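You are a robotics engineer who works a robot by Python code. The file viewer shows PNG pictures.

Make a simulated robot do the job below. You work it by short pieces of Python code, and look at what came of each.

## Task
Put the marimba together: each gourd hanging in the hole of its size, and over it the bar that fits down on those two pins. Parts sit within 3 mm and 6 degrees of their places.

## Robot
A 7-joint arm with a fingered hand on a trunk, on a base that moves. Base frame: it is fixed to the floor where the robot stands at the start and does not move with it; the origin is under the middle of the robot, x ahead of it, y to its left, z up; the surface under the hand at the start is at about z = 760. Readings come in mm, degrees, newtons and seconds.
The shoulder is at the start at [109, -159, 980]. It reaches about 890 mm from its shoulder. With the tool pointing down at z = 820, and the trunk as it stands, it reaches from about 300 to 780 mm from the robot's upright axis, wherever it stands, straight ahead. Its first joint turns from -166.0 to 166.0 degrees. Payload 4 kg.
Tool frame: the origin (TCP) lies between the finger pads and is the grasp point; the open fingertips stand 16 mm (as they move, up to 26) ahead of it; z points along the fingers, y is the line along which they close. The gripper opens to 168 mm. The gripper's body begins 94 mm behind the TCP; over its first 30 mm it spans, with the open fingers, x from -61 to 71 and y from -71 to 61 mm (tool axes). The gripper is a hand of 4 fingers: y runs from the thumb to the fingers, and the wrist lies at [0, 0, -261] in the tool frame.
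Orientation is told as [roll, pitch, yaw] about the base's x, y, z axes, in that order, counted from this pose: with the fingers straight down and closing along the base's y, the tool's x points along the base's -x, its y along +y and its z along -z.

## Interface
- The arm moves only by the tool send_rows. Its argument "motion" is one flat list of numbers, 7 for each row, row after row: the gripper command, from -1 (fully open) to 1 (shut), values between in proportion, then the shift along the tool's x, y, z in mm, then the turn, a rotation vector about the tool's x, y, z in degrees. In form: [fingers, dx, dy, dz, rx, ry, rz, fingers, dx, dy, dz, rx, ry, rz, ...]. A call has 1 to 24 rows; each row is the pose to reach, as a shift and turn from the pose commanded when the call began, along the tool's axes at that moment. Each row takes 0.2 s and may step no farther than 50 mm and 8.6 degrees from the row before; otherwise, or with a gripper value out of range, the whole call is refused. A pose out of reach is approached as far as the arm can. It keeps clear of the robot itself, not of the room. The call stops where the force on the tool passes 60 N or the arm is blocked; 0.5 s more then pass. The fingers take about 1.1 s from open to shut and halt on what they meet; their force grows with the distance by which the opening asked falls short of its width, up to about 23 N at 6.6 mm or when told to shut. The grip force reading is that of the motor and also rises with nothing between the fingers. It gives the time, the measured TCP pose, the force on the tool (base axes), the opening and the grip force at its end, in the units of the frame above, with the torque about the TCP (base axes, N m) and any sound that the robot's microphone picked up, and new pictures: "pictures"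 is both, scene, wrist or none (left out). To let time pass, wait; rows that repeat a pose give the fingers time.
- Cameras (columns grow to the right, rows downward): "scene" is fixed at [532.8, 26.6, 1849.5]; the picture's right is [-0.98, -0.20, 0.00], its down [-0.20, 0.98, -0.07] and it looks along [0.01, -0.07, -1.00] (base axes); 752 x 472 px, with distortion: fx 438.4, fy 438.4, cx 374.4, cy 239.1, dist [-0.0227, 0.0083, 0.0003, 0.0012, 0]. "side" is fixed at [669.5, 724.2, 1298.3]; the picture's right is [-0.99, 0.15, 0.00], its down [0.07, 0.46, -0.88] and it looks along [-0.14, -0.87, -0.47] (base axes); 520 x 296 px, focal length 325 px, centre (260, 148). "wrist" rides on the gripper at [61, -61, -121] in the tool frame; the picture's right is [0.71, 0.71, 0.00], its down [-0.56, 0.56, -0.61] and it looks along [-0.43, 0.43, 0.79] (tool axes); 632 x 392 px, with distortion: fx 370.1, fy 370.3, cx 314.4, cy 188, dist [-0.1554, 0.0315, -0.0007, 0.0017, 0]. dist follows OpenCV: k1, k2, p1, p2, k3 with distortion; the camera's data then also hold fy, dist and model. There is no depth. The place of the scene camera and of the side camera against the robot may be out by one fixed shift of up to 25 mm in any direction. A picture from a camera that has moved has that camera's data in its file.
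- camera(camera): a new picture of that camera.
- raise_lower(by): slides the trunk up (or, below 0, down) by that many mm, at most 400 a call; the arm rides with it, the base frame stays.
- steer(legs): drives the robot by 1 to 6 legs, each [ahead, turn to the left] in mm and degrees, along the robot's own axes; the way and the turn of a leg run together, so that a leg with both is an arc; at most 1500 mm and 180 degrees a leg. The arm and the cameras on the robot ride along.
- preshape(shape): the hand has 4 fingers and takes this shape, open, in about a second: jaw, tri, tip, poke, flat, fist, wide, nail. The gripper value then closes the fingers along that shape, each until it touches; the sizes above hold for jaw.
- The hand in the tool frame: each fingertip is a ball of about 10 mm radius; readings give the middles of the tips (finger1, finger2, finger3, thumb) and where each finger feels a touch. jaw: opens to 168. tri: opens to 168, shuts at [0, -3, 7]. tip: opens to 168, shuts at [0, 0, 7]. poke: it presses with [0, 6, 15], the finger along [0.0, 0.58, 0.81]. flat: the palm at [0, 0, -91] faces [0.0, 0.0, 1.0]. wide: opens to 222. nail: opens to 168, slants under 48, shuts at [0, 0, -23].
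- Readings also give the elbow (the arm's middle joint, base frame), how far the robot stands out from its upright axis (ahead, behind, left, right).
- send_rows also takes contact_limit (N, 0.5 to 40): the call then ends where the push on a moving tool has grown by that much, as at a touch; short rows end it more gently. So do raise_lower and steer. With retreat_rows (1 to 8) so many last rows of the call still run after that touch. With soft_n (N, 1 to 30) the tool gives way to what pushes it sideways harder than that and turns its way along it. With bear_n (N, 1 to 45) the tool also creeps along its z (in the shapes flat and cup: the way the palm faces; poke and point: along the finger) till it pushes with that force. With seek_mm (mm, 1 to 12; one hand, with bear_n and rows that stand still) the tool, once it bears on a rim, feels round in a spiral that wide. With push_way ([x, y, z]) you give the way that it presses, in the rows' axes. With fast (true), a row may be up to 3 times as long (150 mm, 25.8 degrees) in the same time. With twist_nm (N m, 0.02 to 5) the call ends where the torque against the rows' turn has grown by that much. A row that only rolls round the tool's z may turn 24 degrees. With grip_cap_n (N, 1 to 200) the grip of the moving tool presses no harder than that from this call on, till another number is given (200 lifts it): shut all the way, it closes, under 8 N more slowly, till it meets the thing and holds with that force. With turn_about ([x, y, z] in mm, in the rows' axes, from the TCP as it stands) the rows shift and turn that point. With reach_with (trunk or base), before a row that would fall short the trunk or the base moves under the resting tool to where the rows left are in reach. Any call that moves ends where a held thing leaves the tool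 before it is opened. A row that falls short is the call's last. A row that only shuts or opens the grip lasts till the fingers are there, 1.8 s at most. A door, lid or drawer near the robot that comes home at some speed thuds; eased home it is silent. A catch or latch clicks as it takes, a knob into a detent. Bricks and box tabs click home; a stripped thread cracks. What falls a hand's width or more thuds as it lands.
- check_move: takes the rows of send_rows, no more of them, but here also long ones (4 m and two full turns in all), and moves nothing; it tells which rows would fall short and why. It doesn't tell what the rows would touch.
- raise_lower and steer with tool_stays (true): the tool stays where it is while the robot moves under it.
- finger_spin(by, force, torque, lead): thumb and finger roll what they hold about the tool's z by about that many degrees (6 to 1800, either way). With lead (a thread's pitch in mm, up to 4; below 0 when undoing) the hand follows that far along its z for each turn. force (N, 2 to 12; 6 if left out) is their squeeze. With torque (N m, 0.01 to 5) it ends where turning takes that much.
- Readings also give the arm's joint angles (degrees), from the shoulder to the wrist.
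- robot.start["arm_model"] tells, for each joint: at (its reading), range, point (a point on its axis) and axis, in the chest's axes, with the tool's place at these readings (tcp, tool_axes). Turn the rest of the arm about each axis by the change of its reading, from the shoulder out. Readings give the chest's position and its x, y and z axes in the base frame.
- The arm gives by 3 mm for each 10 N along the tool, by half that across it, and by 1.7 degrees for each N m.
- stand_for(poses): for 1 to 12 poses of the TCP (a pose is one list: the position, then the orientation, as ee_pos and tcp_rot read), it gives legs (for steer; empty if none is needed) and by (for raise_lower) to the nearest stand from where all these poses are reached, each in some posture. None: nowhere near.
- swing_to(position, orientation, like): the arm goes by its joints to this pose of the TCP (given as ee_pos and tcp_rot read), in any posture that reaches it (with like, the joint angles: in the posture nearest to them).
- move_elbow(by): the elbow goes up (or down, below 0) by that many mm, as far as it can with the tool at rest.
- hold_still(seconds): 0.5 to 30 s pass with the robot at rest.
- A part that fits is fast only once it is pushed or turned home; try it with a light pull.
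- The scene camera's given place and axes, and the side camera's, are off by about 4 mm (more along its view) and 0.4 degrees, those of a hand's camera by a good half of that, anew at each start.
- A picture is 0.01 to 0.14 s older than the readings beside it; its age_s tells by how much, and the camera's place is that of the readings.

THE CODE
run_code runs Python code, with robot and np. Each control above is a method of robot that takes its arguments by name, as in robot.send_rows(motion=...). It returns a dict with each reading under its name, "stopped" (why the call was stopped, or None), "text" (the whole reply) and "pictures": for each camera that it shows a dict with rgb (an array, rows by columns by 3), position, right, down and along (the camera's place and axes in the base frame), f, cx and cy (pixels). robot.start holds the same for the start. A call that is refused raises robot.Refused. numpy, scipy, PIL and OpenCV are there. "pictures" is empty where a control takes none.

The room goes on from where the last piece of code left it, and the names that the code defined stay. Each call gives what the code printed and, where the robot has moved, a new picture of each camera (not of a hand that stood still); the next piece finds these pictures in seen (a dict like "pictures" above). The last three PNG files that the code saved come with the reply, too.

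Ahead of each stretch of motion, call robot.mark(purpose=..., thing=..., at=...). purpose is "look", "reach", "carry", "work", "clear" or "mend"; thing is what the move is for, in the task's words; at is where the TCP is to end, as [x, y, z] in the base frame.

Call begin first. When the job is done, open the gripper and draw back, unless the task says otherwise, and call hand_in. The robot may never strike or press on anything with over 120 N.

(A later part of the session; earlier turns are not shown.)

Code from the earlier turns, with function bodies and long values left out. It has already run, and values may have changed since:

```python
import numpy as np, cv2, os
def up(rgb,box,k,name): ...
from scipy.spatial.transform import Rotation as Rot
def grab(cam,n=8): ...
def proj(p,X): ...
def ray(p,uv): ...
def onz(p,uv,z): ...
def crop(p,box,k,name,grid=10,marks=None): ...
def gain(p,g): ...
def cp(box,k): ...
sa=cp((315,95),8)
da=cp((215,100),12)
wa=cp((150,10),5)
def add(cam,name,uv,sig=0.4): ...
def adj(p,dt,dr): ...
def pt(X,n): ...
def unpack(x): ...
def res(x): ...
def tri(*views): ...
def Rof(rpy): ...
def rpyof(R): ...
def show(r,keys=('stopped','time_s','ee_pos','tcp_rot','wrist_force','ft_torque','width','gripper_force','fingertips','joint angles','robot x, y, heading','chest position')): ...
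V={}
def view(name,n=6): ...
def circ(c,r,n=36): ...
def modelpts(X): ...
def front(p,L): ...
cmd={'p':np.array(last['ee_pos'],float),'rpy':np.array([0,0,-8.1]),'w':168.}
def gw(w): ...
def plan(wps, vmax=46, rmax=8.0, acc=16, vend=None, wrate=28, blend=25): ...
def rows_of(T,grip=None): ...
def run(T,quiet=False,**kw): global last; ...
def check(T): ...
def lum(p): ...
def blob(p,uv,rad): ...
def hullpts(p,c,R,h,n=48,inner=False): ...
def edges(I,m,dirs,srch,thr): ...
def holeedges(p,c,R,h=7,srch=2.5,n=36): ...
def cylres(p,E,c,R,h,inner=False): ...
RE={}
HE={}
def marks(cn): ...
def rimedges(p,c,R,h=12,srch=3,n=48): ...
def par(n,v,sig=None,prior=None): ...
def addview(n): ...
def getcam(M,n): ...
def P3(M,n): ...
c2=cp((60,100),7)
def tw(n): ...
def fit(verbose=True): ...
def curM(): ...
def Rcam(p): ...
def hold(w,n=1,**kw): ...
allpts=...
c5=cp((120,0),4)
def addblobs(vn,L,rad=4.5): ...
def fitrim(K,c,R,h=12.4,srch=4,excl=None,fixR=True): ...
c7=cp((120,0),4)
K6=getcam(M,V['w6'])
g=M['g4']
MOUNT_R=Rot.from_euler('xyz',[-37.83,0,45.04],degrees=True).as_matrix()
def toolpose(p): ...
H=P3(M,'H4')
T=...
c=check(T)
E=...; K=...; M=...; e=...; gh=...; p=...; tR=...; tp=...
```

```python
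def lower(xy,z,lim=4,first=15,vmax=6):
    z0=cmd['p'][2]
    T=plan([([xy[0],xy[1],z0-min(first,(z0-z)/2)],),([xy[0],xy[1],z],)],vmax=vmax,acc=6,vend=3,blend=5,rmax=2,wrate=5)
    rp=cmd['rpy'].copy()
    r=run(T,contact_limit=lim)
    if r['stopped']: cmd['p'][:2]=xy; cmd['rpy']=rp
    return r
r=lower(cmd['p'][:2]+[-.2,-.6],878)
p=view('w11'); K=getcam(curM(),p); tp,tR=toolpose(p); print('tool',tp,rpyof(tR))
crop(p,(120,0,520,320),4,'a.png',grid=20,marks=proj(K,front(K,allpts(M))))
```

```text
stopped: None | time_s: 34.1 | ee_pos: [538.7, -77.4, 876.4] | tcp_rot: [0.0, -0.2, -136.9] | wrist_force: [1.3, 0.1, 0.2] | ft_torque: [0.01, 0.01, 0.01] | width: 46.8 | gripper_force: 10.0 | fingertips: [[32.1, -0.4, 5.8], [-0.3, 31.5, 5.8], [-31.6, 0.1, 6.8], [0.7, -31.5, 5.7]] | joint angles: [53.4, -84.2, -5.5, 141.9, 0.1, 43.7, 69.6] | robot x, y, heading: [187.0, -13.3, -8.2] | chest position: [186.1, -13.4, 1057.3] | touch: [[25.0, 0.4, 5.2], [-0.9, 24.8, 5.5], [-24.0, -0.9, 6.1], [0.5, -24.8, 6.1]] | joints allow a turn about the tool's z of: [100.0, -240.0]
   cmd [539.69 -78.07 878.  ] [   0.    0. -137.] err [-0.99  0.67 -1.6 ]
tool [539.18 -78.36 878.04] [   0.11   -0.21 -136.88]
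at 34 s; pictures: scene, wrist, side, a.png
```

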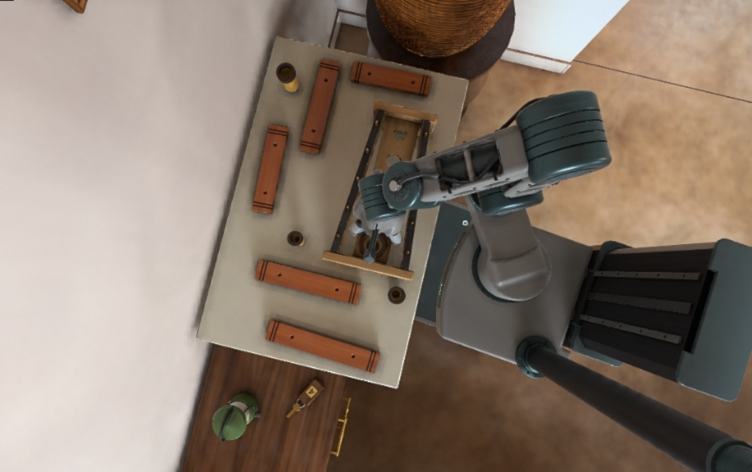

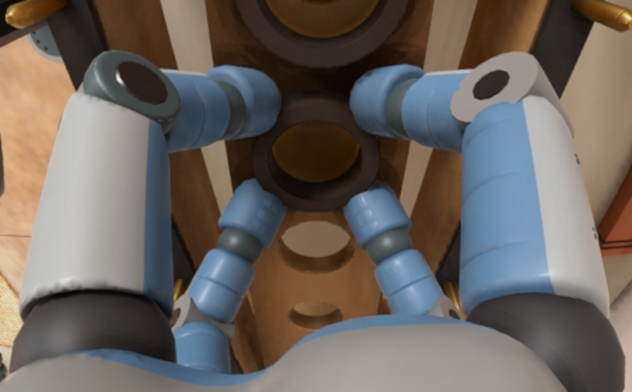

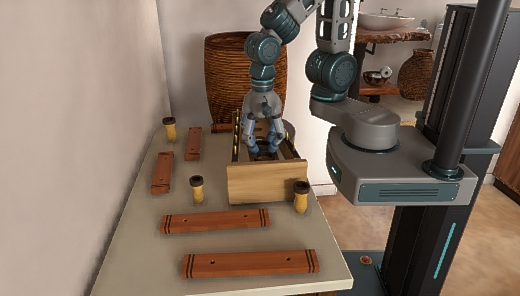

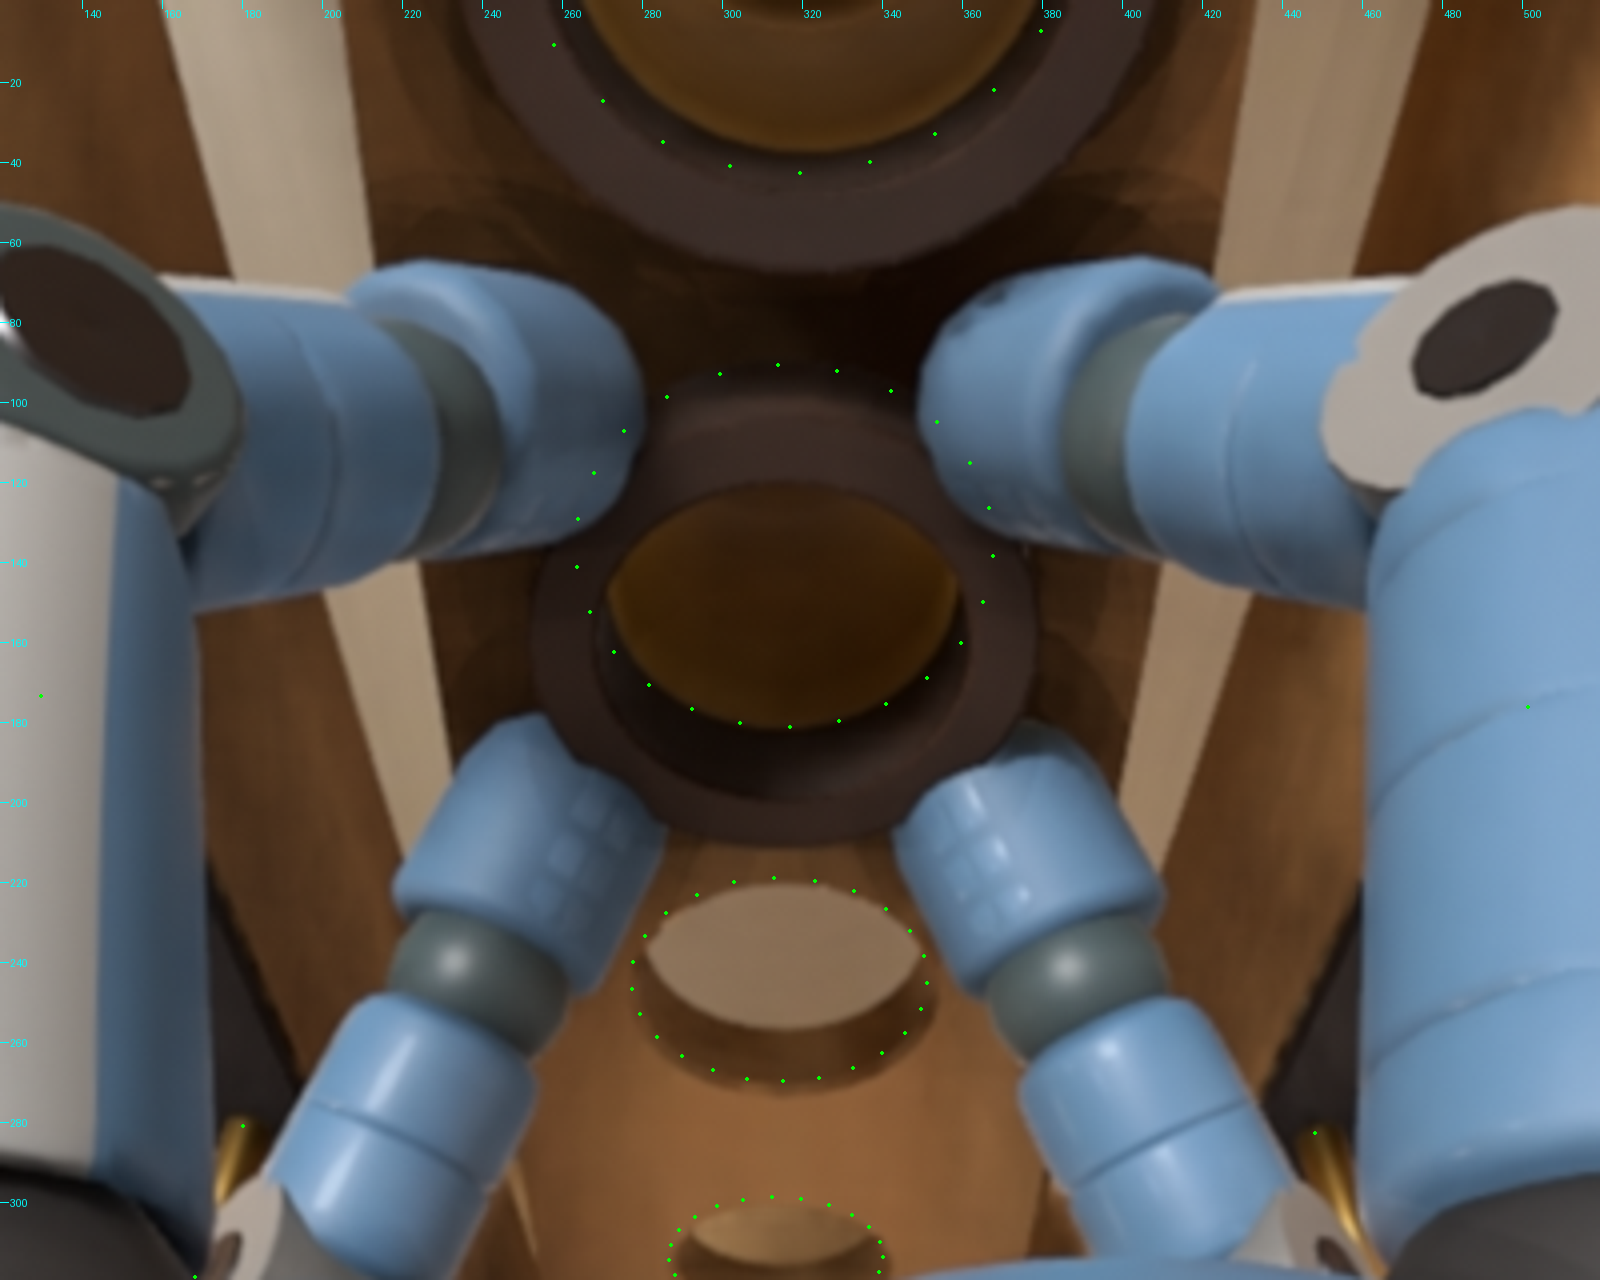

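```python
Ks=getcam(M,'side')
def toplane(vn,uvs,x=0):
    q=V[vn]; tp,tR=toolpose(q); tp=(tp+q['ee'])/2
    o=tR.T@(Ks['position']-tp); D=ray(Ks,uvs)@tR; t=(x-o[0])/D[:,0]
    return (o+D*t[:,None])[:,1:]
c3=cp((80,170),9); c5s=cp((200,60),8); c6s=cp((200,80),8)
print('w2 pip',toplane('w2',[c2(197,630),c2(779,594)],11), V['w2']['tips'][[1,3]])
print('w3 pip',toplane('w3',[c3(122,396),c3(846,345)],11), V['w3']['tips'][[1,3]])
print('w5 pip',toplane('w5',[c5s(312,323),c5s(749,298)],11))
print('w5 dip',toplane('w5',[c5s(379,403),c5s(671,398)],0))
print('w5 base',toplane('w5',[c5s(378,150),c5s(690,145)],0))
print('w5 pad L',toplane('w5',[c5s(*q) for q in[(356,435),(358,458),(385,488),(412,500),(435,492),(443,462),(415,418)]]))
print('w5 pad R',toplane('w5',[c5s(*q) for q in[(700,425),(697,445),(678,480),(650,490),(625,480),(612,452),(638,405)]]))
print('w5 link outer L',toplane('w5',[c5s(*q) for q in[(278,322),(290,350),(320,385),(350,415),(345,165)]]))
print('w5 link outer R',toplane('w5',[c5s(*q) for q in[(777,298),(765,330),(735,365),(705,395),(722,150)]]))
print('w3 pad R',toplane('w3',[c3(*q) for q in[(855,475),(850,510),(832,555),(790,575),(750,566),(727,530),(735,470)]]))
print('w3 pad L',toplane('w3',[c3(*q) for q in[(217,540),(240,575),(275,608),(310,612)]]))
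print('w3 idle pad width',toplane('w3',[c3(303,900),c3(451,900)],118),'link',toplane('w3',[c3(332,700),c3(450,700)],95),'pip',toplane('w3',[c3(317,590),c3(467,590)],85))
for k in V:
    tp,tR=toolpose(V[k]); print(k,V[k]['ee']-tp,V[k]['rot']-rpyof(tR))
```

```text
w2 pip [[ 71.67 -49.21]
 [-71.37 -48.83]] [[ -0.1  49.6   7.7]
 [  0.2 -48.2   7. ]]
w3 pip [[ 71.48 -49.15]
 [-71.84 -48.82]] [[  0.3  46.    5.7]
 [  0.  -47.    6.2]]
w5 pip [[ 65.01 -45.38]
 [-67.3  -48.22]]
w5 dip [[ 44.59 -14.78]
 [-46.71 -12.56]]
w5 base [[ 43.63 -93.99]
 [-49.42 -92.69]]
w5 pad L [[51.89 -4.53]
 [51.42  3.17]
 [43.15 13.68]
 [34.71 18.17]
 [27.43 15.78]
 [24.86  5.73]
 [33.51 -9.36]]
w5 pad R [[-56.31  -3.11]
 [-55.64   3.62]
 [-50.01  15.31]
 [-41.12  18.33]
 [-32.97  14.51]
 [-28.55   4.77]
 [-36.34 -10.67]]
w5 link outer L [[ 74.71 -42.15]
 [ 71.38 -33.09]
 [ 62.58 -21.43]
 [ 53.6  -11.22]
 [ 53.42 -89.81]]
w5 link outer R [[-78.6  -43.99]
 [-75.4  -33.76]
 [-66.52 -22.66]
 [-57.46 -13.1 ]
 [-59.18 -90.88]]
w3 pad R [[-67.23  -4.99]
 [-65.     4.68]
 [-59.62  17.05]
 [-49.94  21.83]
 [-41.77  18.33]
 [-38.32   7.6 ]
 [-42.3   -8.91]]
w3 pad L [[66.7  -0.65]
 [64.14  9.48]
 [58.98 19.48]
 [52.06 21.4 ]]
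w3 idle pad width [[ 14.24 -17.74]
 [-10.5  -14.45]] link [[ 10.34 -42.39]
 [ -9.79 -40.03]] pip [[ 12.12 -59.53]
 [-13.54 -56.72]]
w0 [0.34 0.56 1.4 ] [ 0.02 -0.08  0.12]
w1 [ 0.22 -0.57  1.53] [-0.06  0.1  -0.  ]
w2 [ 0.33  0.   -0.28] [-0.01 -0.05 -0.02]
w3 [-0.66  0.23 -0.98] [ 0.06  0.02 -0.03]
w4 [-0.63  0.24 -1.09] [-0.03  0.02 -0.02]
w5 [ 1.37 -0.58  0.26] [-0.    0.09  0.11]
w6 [-0.14  0.86  0.74] [ 0.01  0.13 -0.03]
w7 [ 0.62 -1.16  0.41] [ 0.02 -0.03 -0.04]
w8 [ 2.13 -1.07  0.22] [-0.08  0.01 -0.02]
w9 [ 0.13  0.21 -0.59] [-0.17  0.04 -0.1 ]
w10 [ 1.13 -0.52  0.11] [-0.1   0.08  0.02]
w11 [-0.48  0.96 -1.64] [-0.11  0.01 -0.02]
at 34 s; pictures: none, as the robot has not moved
```

```python
Kc=getcam(M,'scene'); K7=getcam(M,'w7'); K5=getcam(M,'w5')
print('E5nt',tri((Kc,sa(778,1487)),(Ks,da(1112,745)),(getcam(M,'w0'),wa(1483,1058))))
print('E5ft',tri((Kc,sa(57,1312)),(Ks,da(137,795)),(K7,c7(1376,415)),(K5,c5(1423,468))))
print('E5f inner',tri((K7,c7(1268,476)),(K5,c5(1330,533)),(Kc,sa(80,1240))))
def toF(P):
    cx,cy,th=M['frame'][:3]; return (np.atleast_2d(P)-[cx,cy,0])@Rot.from_euler('z',th,degrees=True).as_matrix()
def fromF(P):
    cx,cy,th=M['frame'][:3]; return np.atleast_2d(P)@Rot.from_euler('z',th,degrees=True).as_matrix().T+[cx,cy,0]
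print(toF(onz(Kc,[sa(778,1487),sa(57,1312),sa(80,1240),sa(795,1415),sa(480,50),sa(985,160),sa(965,215),sa(555,130),sa(850,195)],879.5)))
print('g2 in frame',toF(M['g2'][:3]))
K10=getcam(M,'w10'); c10=cp((120,0),4)
print('rail',toF(onz(K10,[c10(200,80),c10(313,80),c10(1255,80),c10(1368,80)],885.2)),'shelf',toF(onz(K10,[c10(524,80),c10(1040,80)],859.9)))
print('plate1',toF(onz(K10,[c10(700,1208),c10(700,1253),c10(490,1240),c10(1058,1240)],879.5)),toF(onz(K10,[c10(700,1143)],859.9)))
def finger(rho):
    pip=np.array([66.2+.38*(rho-33.7),-47.]); end=np.array([rho+4.8,5.5]); u=(pip-end)/np.linalg.norm(pip-end)
    S_=[(end+u*t,12.3) for t in(0,4,8,12,14)]+[(end+u*t,10.5) for t in np.arange(20,55,4)]+[(pip,13)]+[(pip+(np.array([46,-93])-pip)*t,12) for t in(.2,.4,.6,.8,1)]
    return S_
def handS(p,R,rho):
    out=[]
    for d in([1,0,0],[0,1,0],[-1,0,0],[0,-1,0]):
        for (r_,z_),rad in finger(rho): out.append(np.r_[p+R@(np.array(d)*r_+[0,0,z_]),rad])
    return np.array(out)
def sdbox(P,lo,hi):
    q=np.maximum(np.array(lo)-P,P-np.array(hi)); return np.linalg.norm(np.maximum(q,0),axis=1)+np.minimum(q.max(1),0)
def sdcyl(P,c,R,z0,z1):
    q=np.c_[np.linalg.norm(P[:,:2]-c[:2],axis=1)-R,np.maximum(z0-P[:,2],P[:,2]-z1)]; return np.linalg.norm(np.maximum(q,0),axis=1)+np.minimum(q.max(1),0)
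def clear(Sph,gourds=(),bars=()):
    P=toF(Sph[:,:3]); r=Sph[:,3]; d={}
    d['plate5']=sdbox(P,[-103,169,760],[103,188,879.5])-r; d['plate1']=sdbox(P,[-73,-188,760],[73,-169,879.5])-r
    d['shelf']=sdbox(P,[-39,-169,849],[39,169,859.9])-r
    Q=np.c_[np.abs(P[:,0])-(67+P[:,1]*5.48/66.2),P[:,1],P[:,2]]; d['rail']=sdbox(Q,[-8,-169,850],[8,169,885.2])-r
    d['pin']=np.min([sdcyl(Sph[:,:3],P3(M,f'{a}t{i}'),3,880,908) for a in'FN' for i in range(1,6)],0)-r
    for i in gourds: d[f'g{i}']=sdcyl(Sph[:,:3],P3(M,f'H{i}'),M[f'g{i}'][3],860,872.6)-r
    for i in bars:
        L=(M['barL'][0]+M['barL'][1]*(i-3))/2; d[f'b{i}']=sdbox(P,[-L,66.18*(i-3)-24.4,885.2],[L,66.18*(i-3)+24.4,899.5])-r
    return {k:round(float(v.min()),1) for k,v in d.items()}
def leanR(yaw,tau,az):
    ax=np.array([-np.sin(np.radians(az)),np.cos(np.radians(az)),0])
    return Rot.from_rotvec(ax*np.radians(tau)).as_matrix()@Rof([0,0,yaw])
g=M['g2']
for tau in(10,15,18,21,24,27):
    best=[]
    for yaw in range(-160,-110,4):
        for az in range(48,140,8):
            R=leanR(yaw,tau,az); c=np.array([g[0],g[1],g[2]-5]); p=c-R@[0,0,6]
            best.append((min(clear(handS(p,R,31)).values()),yaw,az))
    R=leanR(-137,tau,88); p=c-R@[0,0,6]
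    print(tau,sorted(best)[-3:],'sym',clear(handS(p,R,31))['plate5'],clear(handS(p,R,26.5))['plate5'])
```

```text
E5nt (array([442.3 ,  50.16, 879.25]), [array([ 0.2, -0.5]), array([0.3, 0.4]), array([-0.1,  0.8])])
E5ft (array([646.63,  42.5 , 881.32]), [array([ 0.4, -0.3]), array([0.5, 0.5]), array([1., 2.]), array([0.9, 0.9])])
E5f inner (array([645.57,  22.71, 880.14]), [array([-0.3, -0.4]), array([0. , 0.5]), array([-0.1,  0.1])])
[[-102.79  190.31  879.5 ]
 [ 102.66  190.03  879.5 ]
 [ 101.26  169.13  879.5 ]
 [-102.83  169.9   879.5 ]
 [  72.5  -186.28  879.5 ]
 [ -74.38 -188.48  879.5 ]
 [ -72.44 -171.57  879.5 ]
 [  46.3  -168.51  879.5 ]
 [ -39.44 -169.61  879.5 ]]
g2 in frame [[-79.25 231.48 839.83]]
rail [[-82.7  101.43 885.2 ]
 [-66.16 100.72 885.2 ]
 [ 66.47 101.63 885.2 ]
 [ 82.89 102.56 885.2 ]] shelf [[-40.23  94.13 859.9 ]
 [ 40.28  94.67 859.9 ]]
plate1 [[ -18.33 -170.23  879.5 ]
 [ -18.93 -190.79  879.5 ]
 [ -74.15 -186.51  879.5 ]
 [  75.   -184.95  879.5 ]] [[ -19.03 -169.07  859.9 ]]
10 [(1.6, -132, 88), (1.6, -132, 96), (1.6, -132, 104)] sym -0.0 1.4
15 [(5.1, -136, 88), (5.2, -136, 96), (5.2, -136, 104)] sym 4.4 6.0
18 [(6.5, -136, 96), (6.6, -136, 80), (6.6, -136, 88)] sym 6.5 8.6
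21 [(7.3, -136, 72), (7.3, -136, 88), (7.4, -136, 80)] sym 7.7 10.2
24 [(7.8, -136, 88), (8.0, -136, 72), (8.0, -136, 80)] sym 8.2 11.1
27 [(8.4, -136, 72), (8.4, -136, 88), (8.7, -136, 80)] sym 8.8 11.6
at 34 s; pictures: none, as the robot has not moved
```

```python
def plan_after(pre,wps,**kw):
    # pre: list of full rows run first; wps planned on from the last of them
    keep={k:(v.copy() if hasattr(v,'copy') else v) for k,v in cmd.items()}
    cmd['p']=np.array(pre[-1][:3]); cmd['rpy']=np.array(pre[-1][3:6]); cmd['w']=pre[-1][6]
    T=plan(wps,**kw); cmd.update(keep); return np.r_[np.array(pre),T]
def here(w,dz=0): return np.r_[cmd['p']+[0,0,dz],cmd['rpy'],w]
def setclear():
    pass
R2=leanR(-137,17,88); rpy2=rpyof(R2); print(rpy2)
g=M['g2']; c2g=np.array([g[0],g[1]+.7,g[2]-7.3]); pg2=c2g-R2@[0,0,6]; print(pg2, clear(handS(pg2,R2,33)))
H2=P3(M,'H2'); pp=pg2+[H2[0]-g[0],H2[1]-g[1],872.6+15-g[2]]; print(pp,clear(handS(pp,R2,31),gourds=[4,5]))
x,y=cmd['p'][:2]
T=plan_after([here(56),here(58)],[([x,y,950],None,58),([pg2[0]+8,pg2[1]-8,955],rpy2,54),([pg2[0],pg2[1]+2,888],rpy2,52)],blend=[35,35])
for q in T: print(q,min(clear(handS(q[:3],Rof(q[3:6]),q[6]/2+8),gourds=[5]).items(),key=lambda a:a[1]))
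Tall=np.r_[T,[np.r_[pg2,rpy2,50]]]
c=check(Tall)
```

```text
[  12.2   -11.93 -138.28]
[467.63  93.98 838.27] {'plate5': 5.7, 'plate1': 359.6, 'shelf': 25.7, 'rail': 28.4, 'pin': 68.1}
[ 535.52 -206.47  886.04] {'plate5': 165.9, 'plate1': 67.6, 'shelf': 1.2, 'rail': 13.0, 'pin': 7.9, 'g4': 62.1, 'g5': 113.1}
[ 539.69  -78.07  878.      0.      0.   -137.     56.  ] ('shelf', 0.3)
[ 539.69  -78.07  878.      0.      0.   -137.     58.  ] ('shelf', 0.3)
[ 539.69  -78.07  890.44    0.      0.   -137.     58.  ] ('g5', 11.1)
[ 539.64  -77.95  918.43    0.01   -0.01 -137.     58.  ] ('rail', 29.8)
[ 530.65  -54.93  949.8     1.72   -1.68 -137.18   57.44] ('pin', 36.1)
[ 514.42  -13.37  951.97    4.81   -4.71 -137.5    56.42] ('pin', 33.1)
[ 498.16   28.26  953.24    7.91   -7.73 -137.83   55.41] ('pin', 33.3)
[ 481.84   69.64  951.79   10.95  -10.71 -138.15   54.33] ('pin', 54.2)
[ 471.64   90.96  921.61   12.2   -11.93 -138.28   53.  ] ('plate5', 35.0)
[ 468.72   94.61  897.17   12.2   -11.93 -138.28   52.27] ('plate5', 15.4)
[ 467.63   95.98  888.     12.2   -11.93 -138.28   52.  ] ('plate5', 10.8)
12 rows; every row is in reach
fingertips at the last pose, as now bent (base frame): [[492.0, 113.0, 826.0], [490.0, 70.0, 840.0], [446.0, 72.0, 839.0], [446.0, 115.0, 826.0]]
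at 34 s; pictures: scene, wrist, side
```

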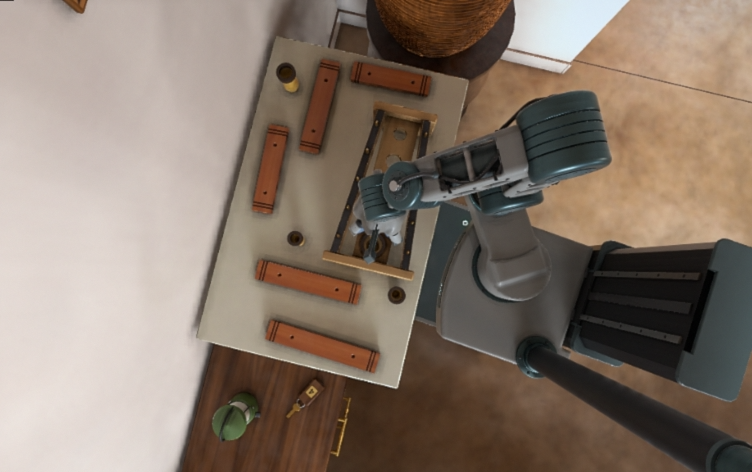

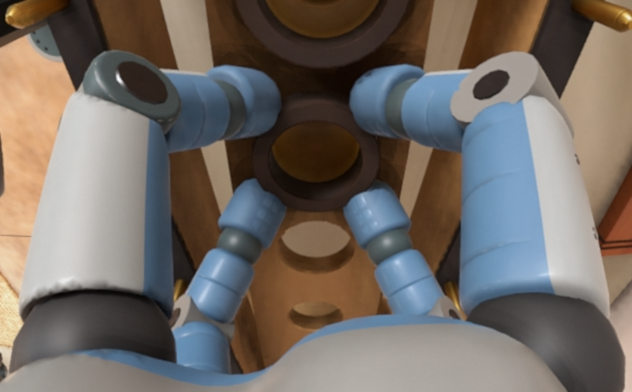

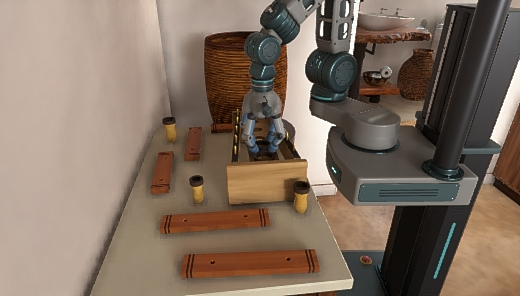

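```python
robot.mark(purpose='clear',thing='second largest gourd',at=[x,y,878])
run(T[:2],quiet=True)
robot.mark(purpose='reach',thing='second smallest gourd',at=[float(a) for a in pg2])
run(T[2:])
p=view('w12'); addview('w12'); M=curM(); K=getcam(M,'w12'); tp,tR=toolpose(p); print('tool',tp,rpyof(tR))
gh,E,e=fitrim(K,g[:3],g[3]); print(gh,e,g)
pl=fromF([[-103,190,879.5],[-60,190,879.5],[-103,169,879.5],[-103,190,820],[-103,190,762],[-60,190,762]])
crop(p,(120,0,520,320),4,'a.png',grid=20,marks=np.r_[E,proj(K,pl)])
D1=gain(grab('side'),.8); crop(D1,(230,80,370,230),8,'c.png')
```

```text
stopped: None | time_s: 37.6 | ee_pos: [467.8, 95.2, 887.2] | tcp_rot: [12.2, -12.0, -138.5] | wrist_force: [0.1, 0.0, -0.6] | ft_torque: [-0.02, -0.01, -0.02] | width: 52.7 | gripper_force: 0.0 | fingertips: [[34.7, -0.5, 6.9], [0.3, 35.2, 5.9], [-35.1, 0.0, 5.9], [-0.4, -35.2, 5.5]] | joint angles: [27.6, -110.3, 8.8, 125.6, 8.1, 62.0, 115.1] | robot x, y, heading: [187.0, -13.3, -8.2] | chest position: [185.6, -13.7, 1057.4] | joints allow a turn about the tool's z of: [70.0, -290.0]
   cmd [467.63  95.98 888.  ] [  12.2   -11.93 -138.28] err [ 0.17 -0.78 -0.8 ]
tool [465.98  95.85 887.61] [  12.2   -12.08 -138.53]
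[466.78  92.75 841.85  20.14] 0.13321933242417447 [467.57  91.52 839.83  20.14]
at 38 s; pictures: scene, wrist, side, a.png, c.png
```

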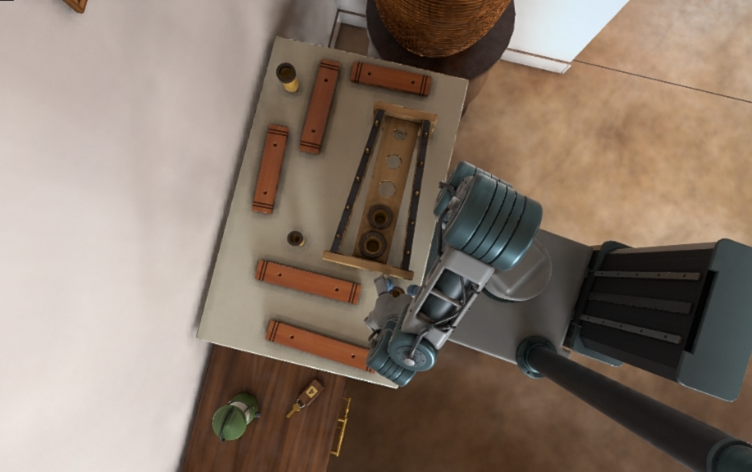

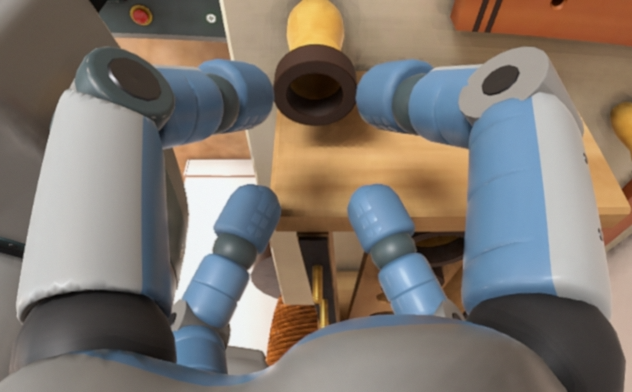

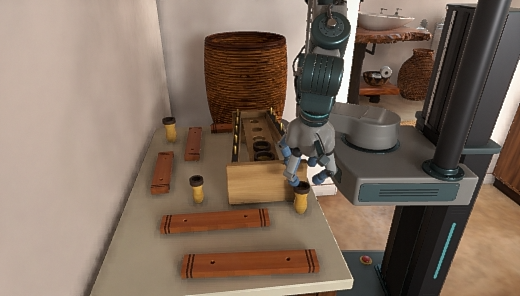

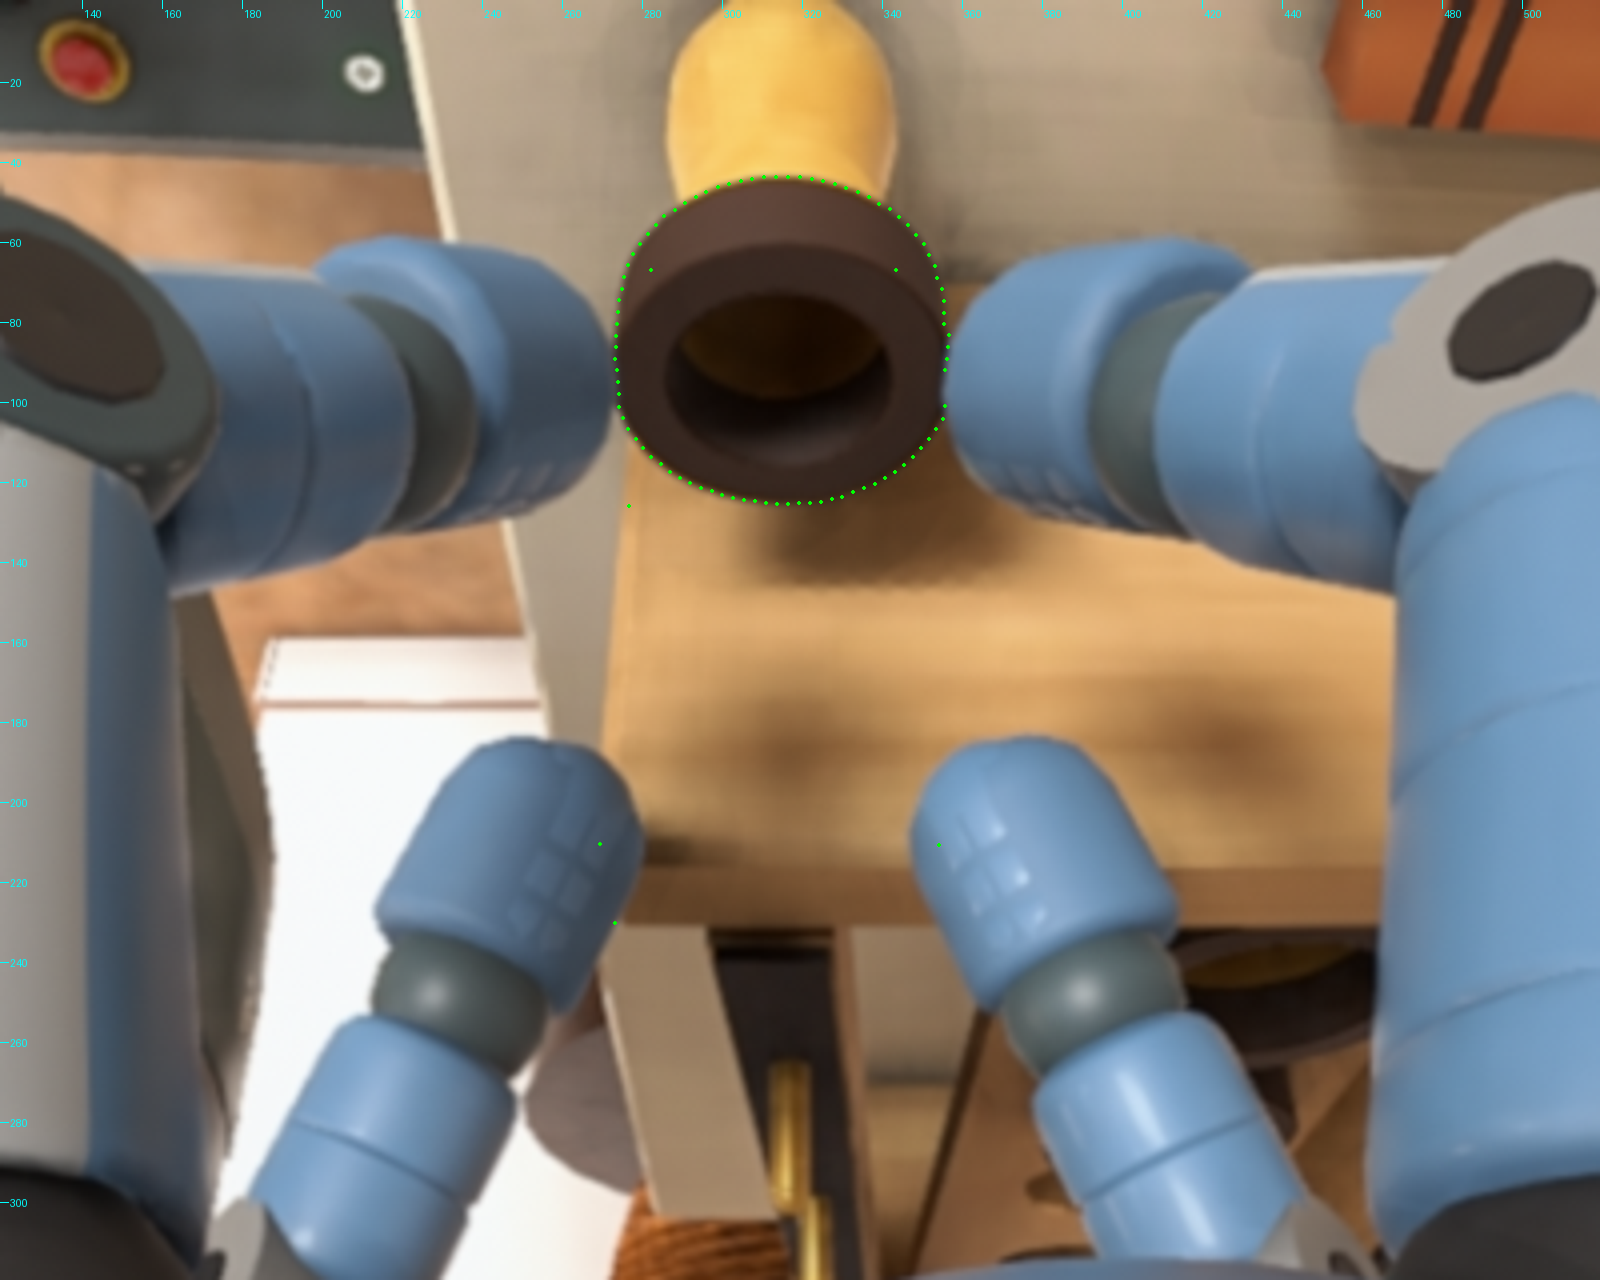

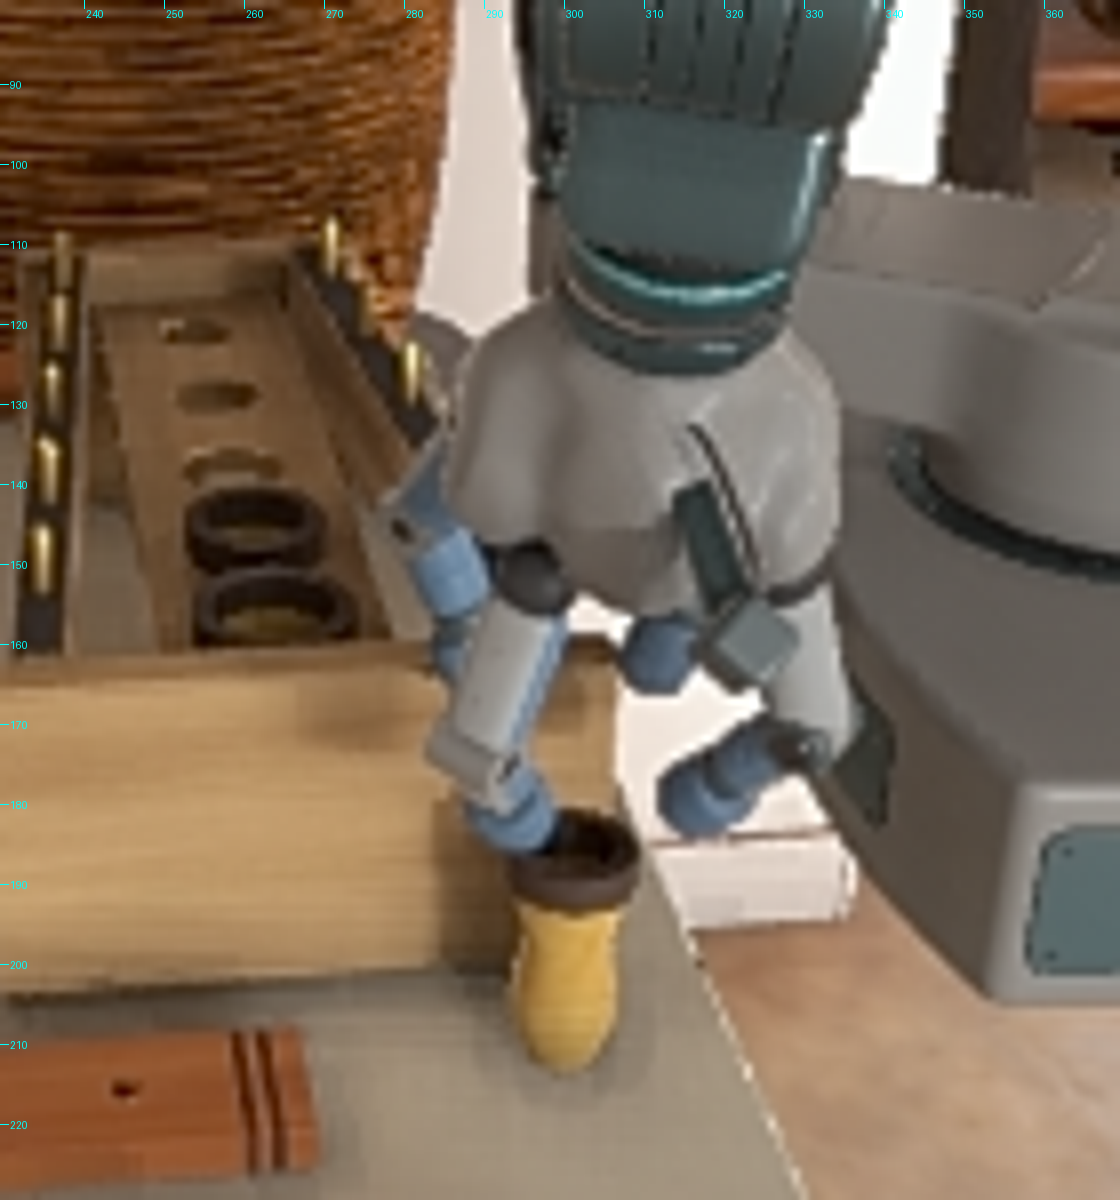

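```python
RE['w12',2]=E
pg2[0]=467.8
T=plan([([pg2[0],pg2[1]+.5,860],None,51),(pg2,None,50)],vmax=6,acc=6,vend=3,blend=5,rmax=2,wrate=5)
r=run(T,contact_limit=3)
p=view('w13'); K=getcam(curM(),p); tp,tR=toolpose(p); print('tool',tp,rpyof(tR))
gh,E,e=fitrim(K,g[:3],g[3]); print(gh,e,g)
crop(p,(120,0,520,320),4,'a.png',grid=20,marks=np.r_[E,proj(K,pl)])
D1=gain(grab('side'),.8); crop(D1,(230,80,370,230),8,'c.png')
```

```text
stopped: None | time_s: 40.2 | ee_pos: [468.6, 95.2, 838.9] | tcp_rot: [12.0, -11.9, -138.5] | wrist_force: [0.2, -0.4, -0.2] | ft_torque: [0.01, 0.03, -0.01] | width: 50.6 | gripper_force: 0.1 | fingertips: [[33.4, 1.1, 7.3], [0.6, 35.3, 7.0], [-33.6, 0.7, 6.9], [-0.4, -35.2, 5.5]] | joint angles: [27.9, -109.7, 16.1, 128.2, 6.4, 51.9, 116.3] | robot x, y, heading: [187.0, -13.3, -8.2] | chest position: [185.7, -13.7, 1057.4] | joints allow a turn about the tool's z of: [60.0, -290.0]
   cmd [467.8   93.98 838.27] [  12.2   -11.93 -138.28] err [0.8  1.22 0.63]
tool [467.53  93.49 837.56] [  11.98  -11.99 -138.46]
[467.04  92.68 840.49  20.14] 0.19052715872924483 [467.57  91.52 839.83  20.14]
at 40 s; pictures: scene, wrist, side, a.png, c.png
```

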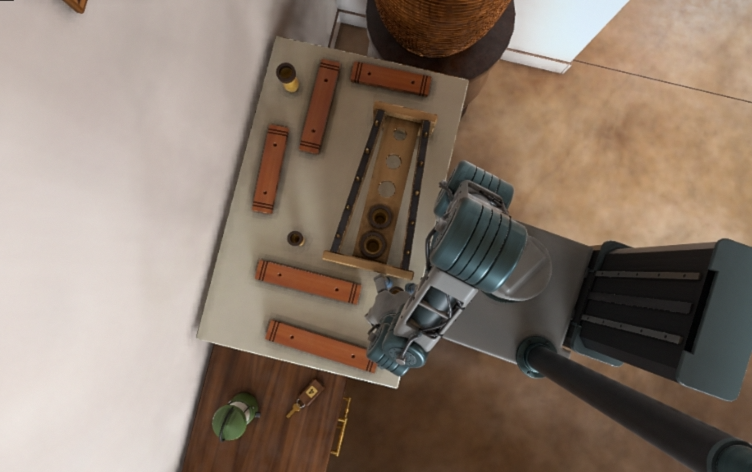

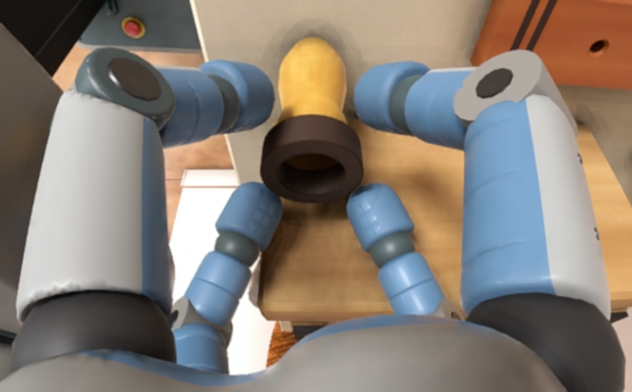

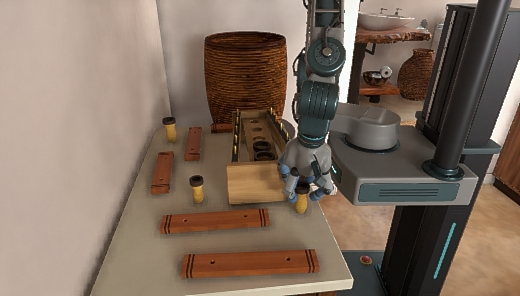

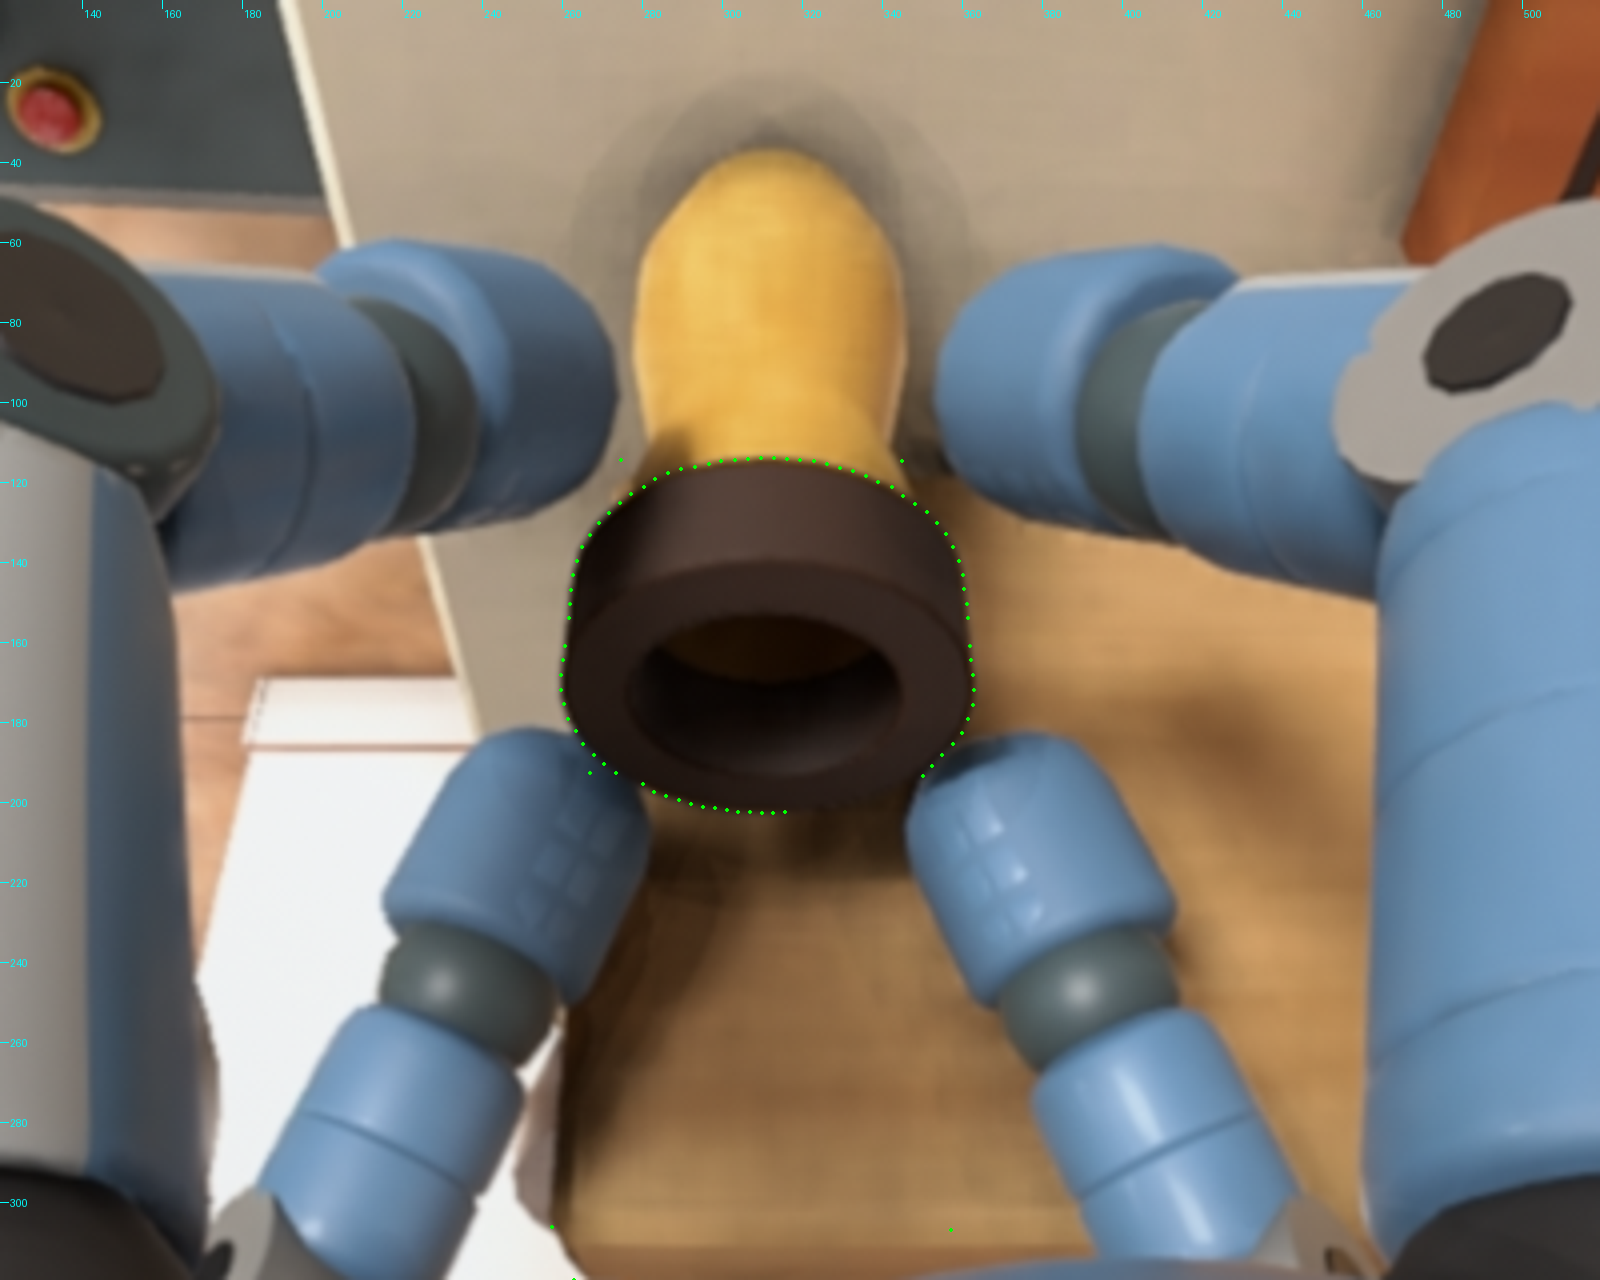

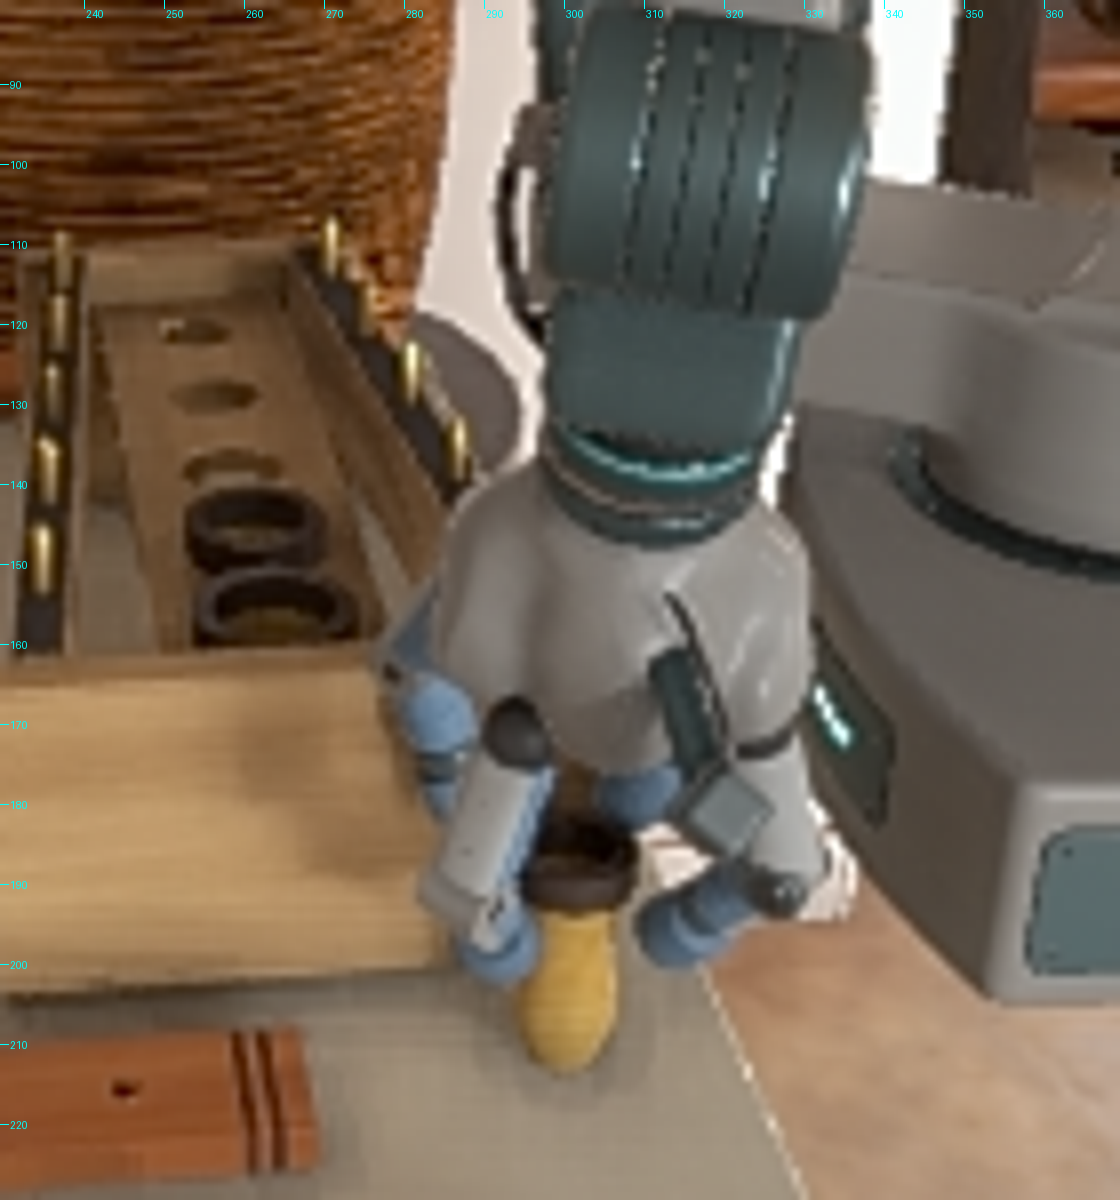

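```python
E13=E
r=hold(26,1,grip_cap_n=8)
p=view('w14'); K=getcam(curM(),p); tp,tR=toolpose(p); print('tool',tp,rpyof(tR))
crop(p,(120,0,520,320),4,'a.png',grid=20,marks=E13)
D1=gain(grab('side'),.8); crop(D1,(230,80,370,230),8,'c.png')
```

```text
stopped: None | time_s: 41.3 | ee_pos: [468.6, 95.1, 838.9] | tcp_rot: [12.0, -11.9, -138.5] | wrist_force: [0.3, 0.3, -0.1] | ft_torque: [0.03, -0.01, -0.01] | width: 36.8 | gripper_force: 8.4 | fingertips: [[28.0, 0.3, 6.2], [0.0, 27.7, 6.7], [-27.6, 0.0, 6.5], [-1.0, -27.4, 6.1]] | joint angles: [27.9, -109.7, 16.1, 128.2, 6.4, 51.9, 116.3] | robot x, y, heading: [187.0, -13.3, -8.2] | chest position: [185.7, -13.6, 1057.4] | mean force: [-0.12, -0.01, 0.44] | touch: [[20.5, 0.0, 7.5], [-0.9, 21.9, 5.4], [-20.8, 0.5, 5.7], [1.2, -21.2, 8.0]] | joints allow a turn about the tool's z of: [60.0, -290.0]
   cmd [467.8   93.98 838.27] [  12.2   -11.93 -138.28] err [0.8  1.12 0.63]
tool [467.51  93.39 837.55] [  11.98  -11.98 -138.47]
at 41 s; pictures: scene, wrist, side, a.png, c.png
```

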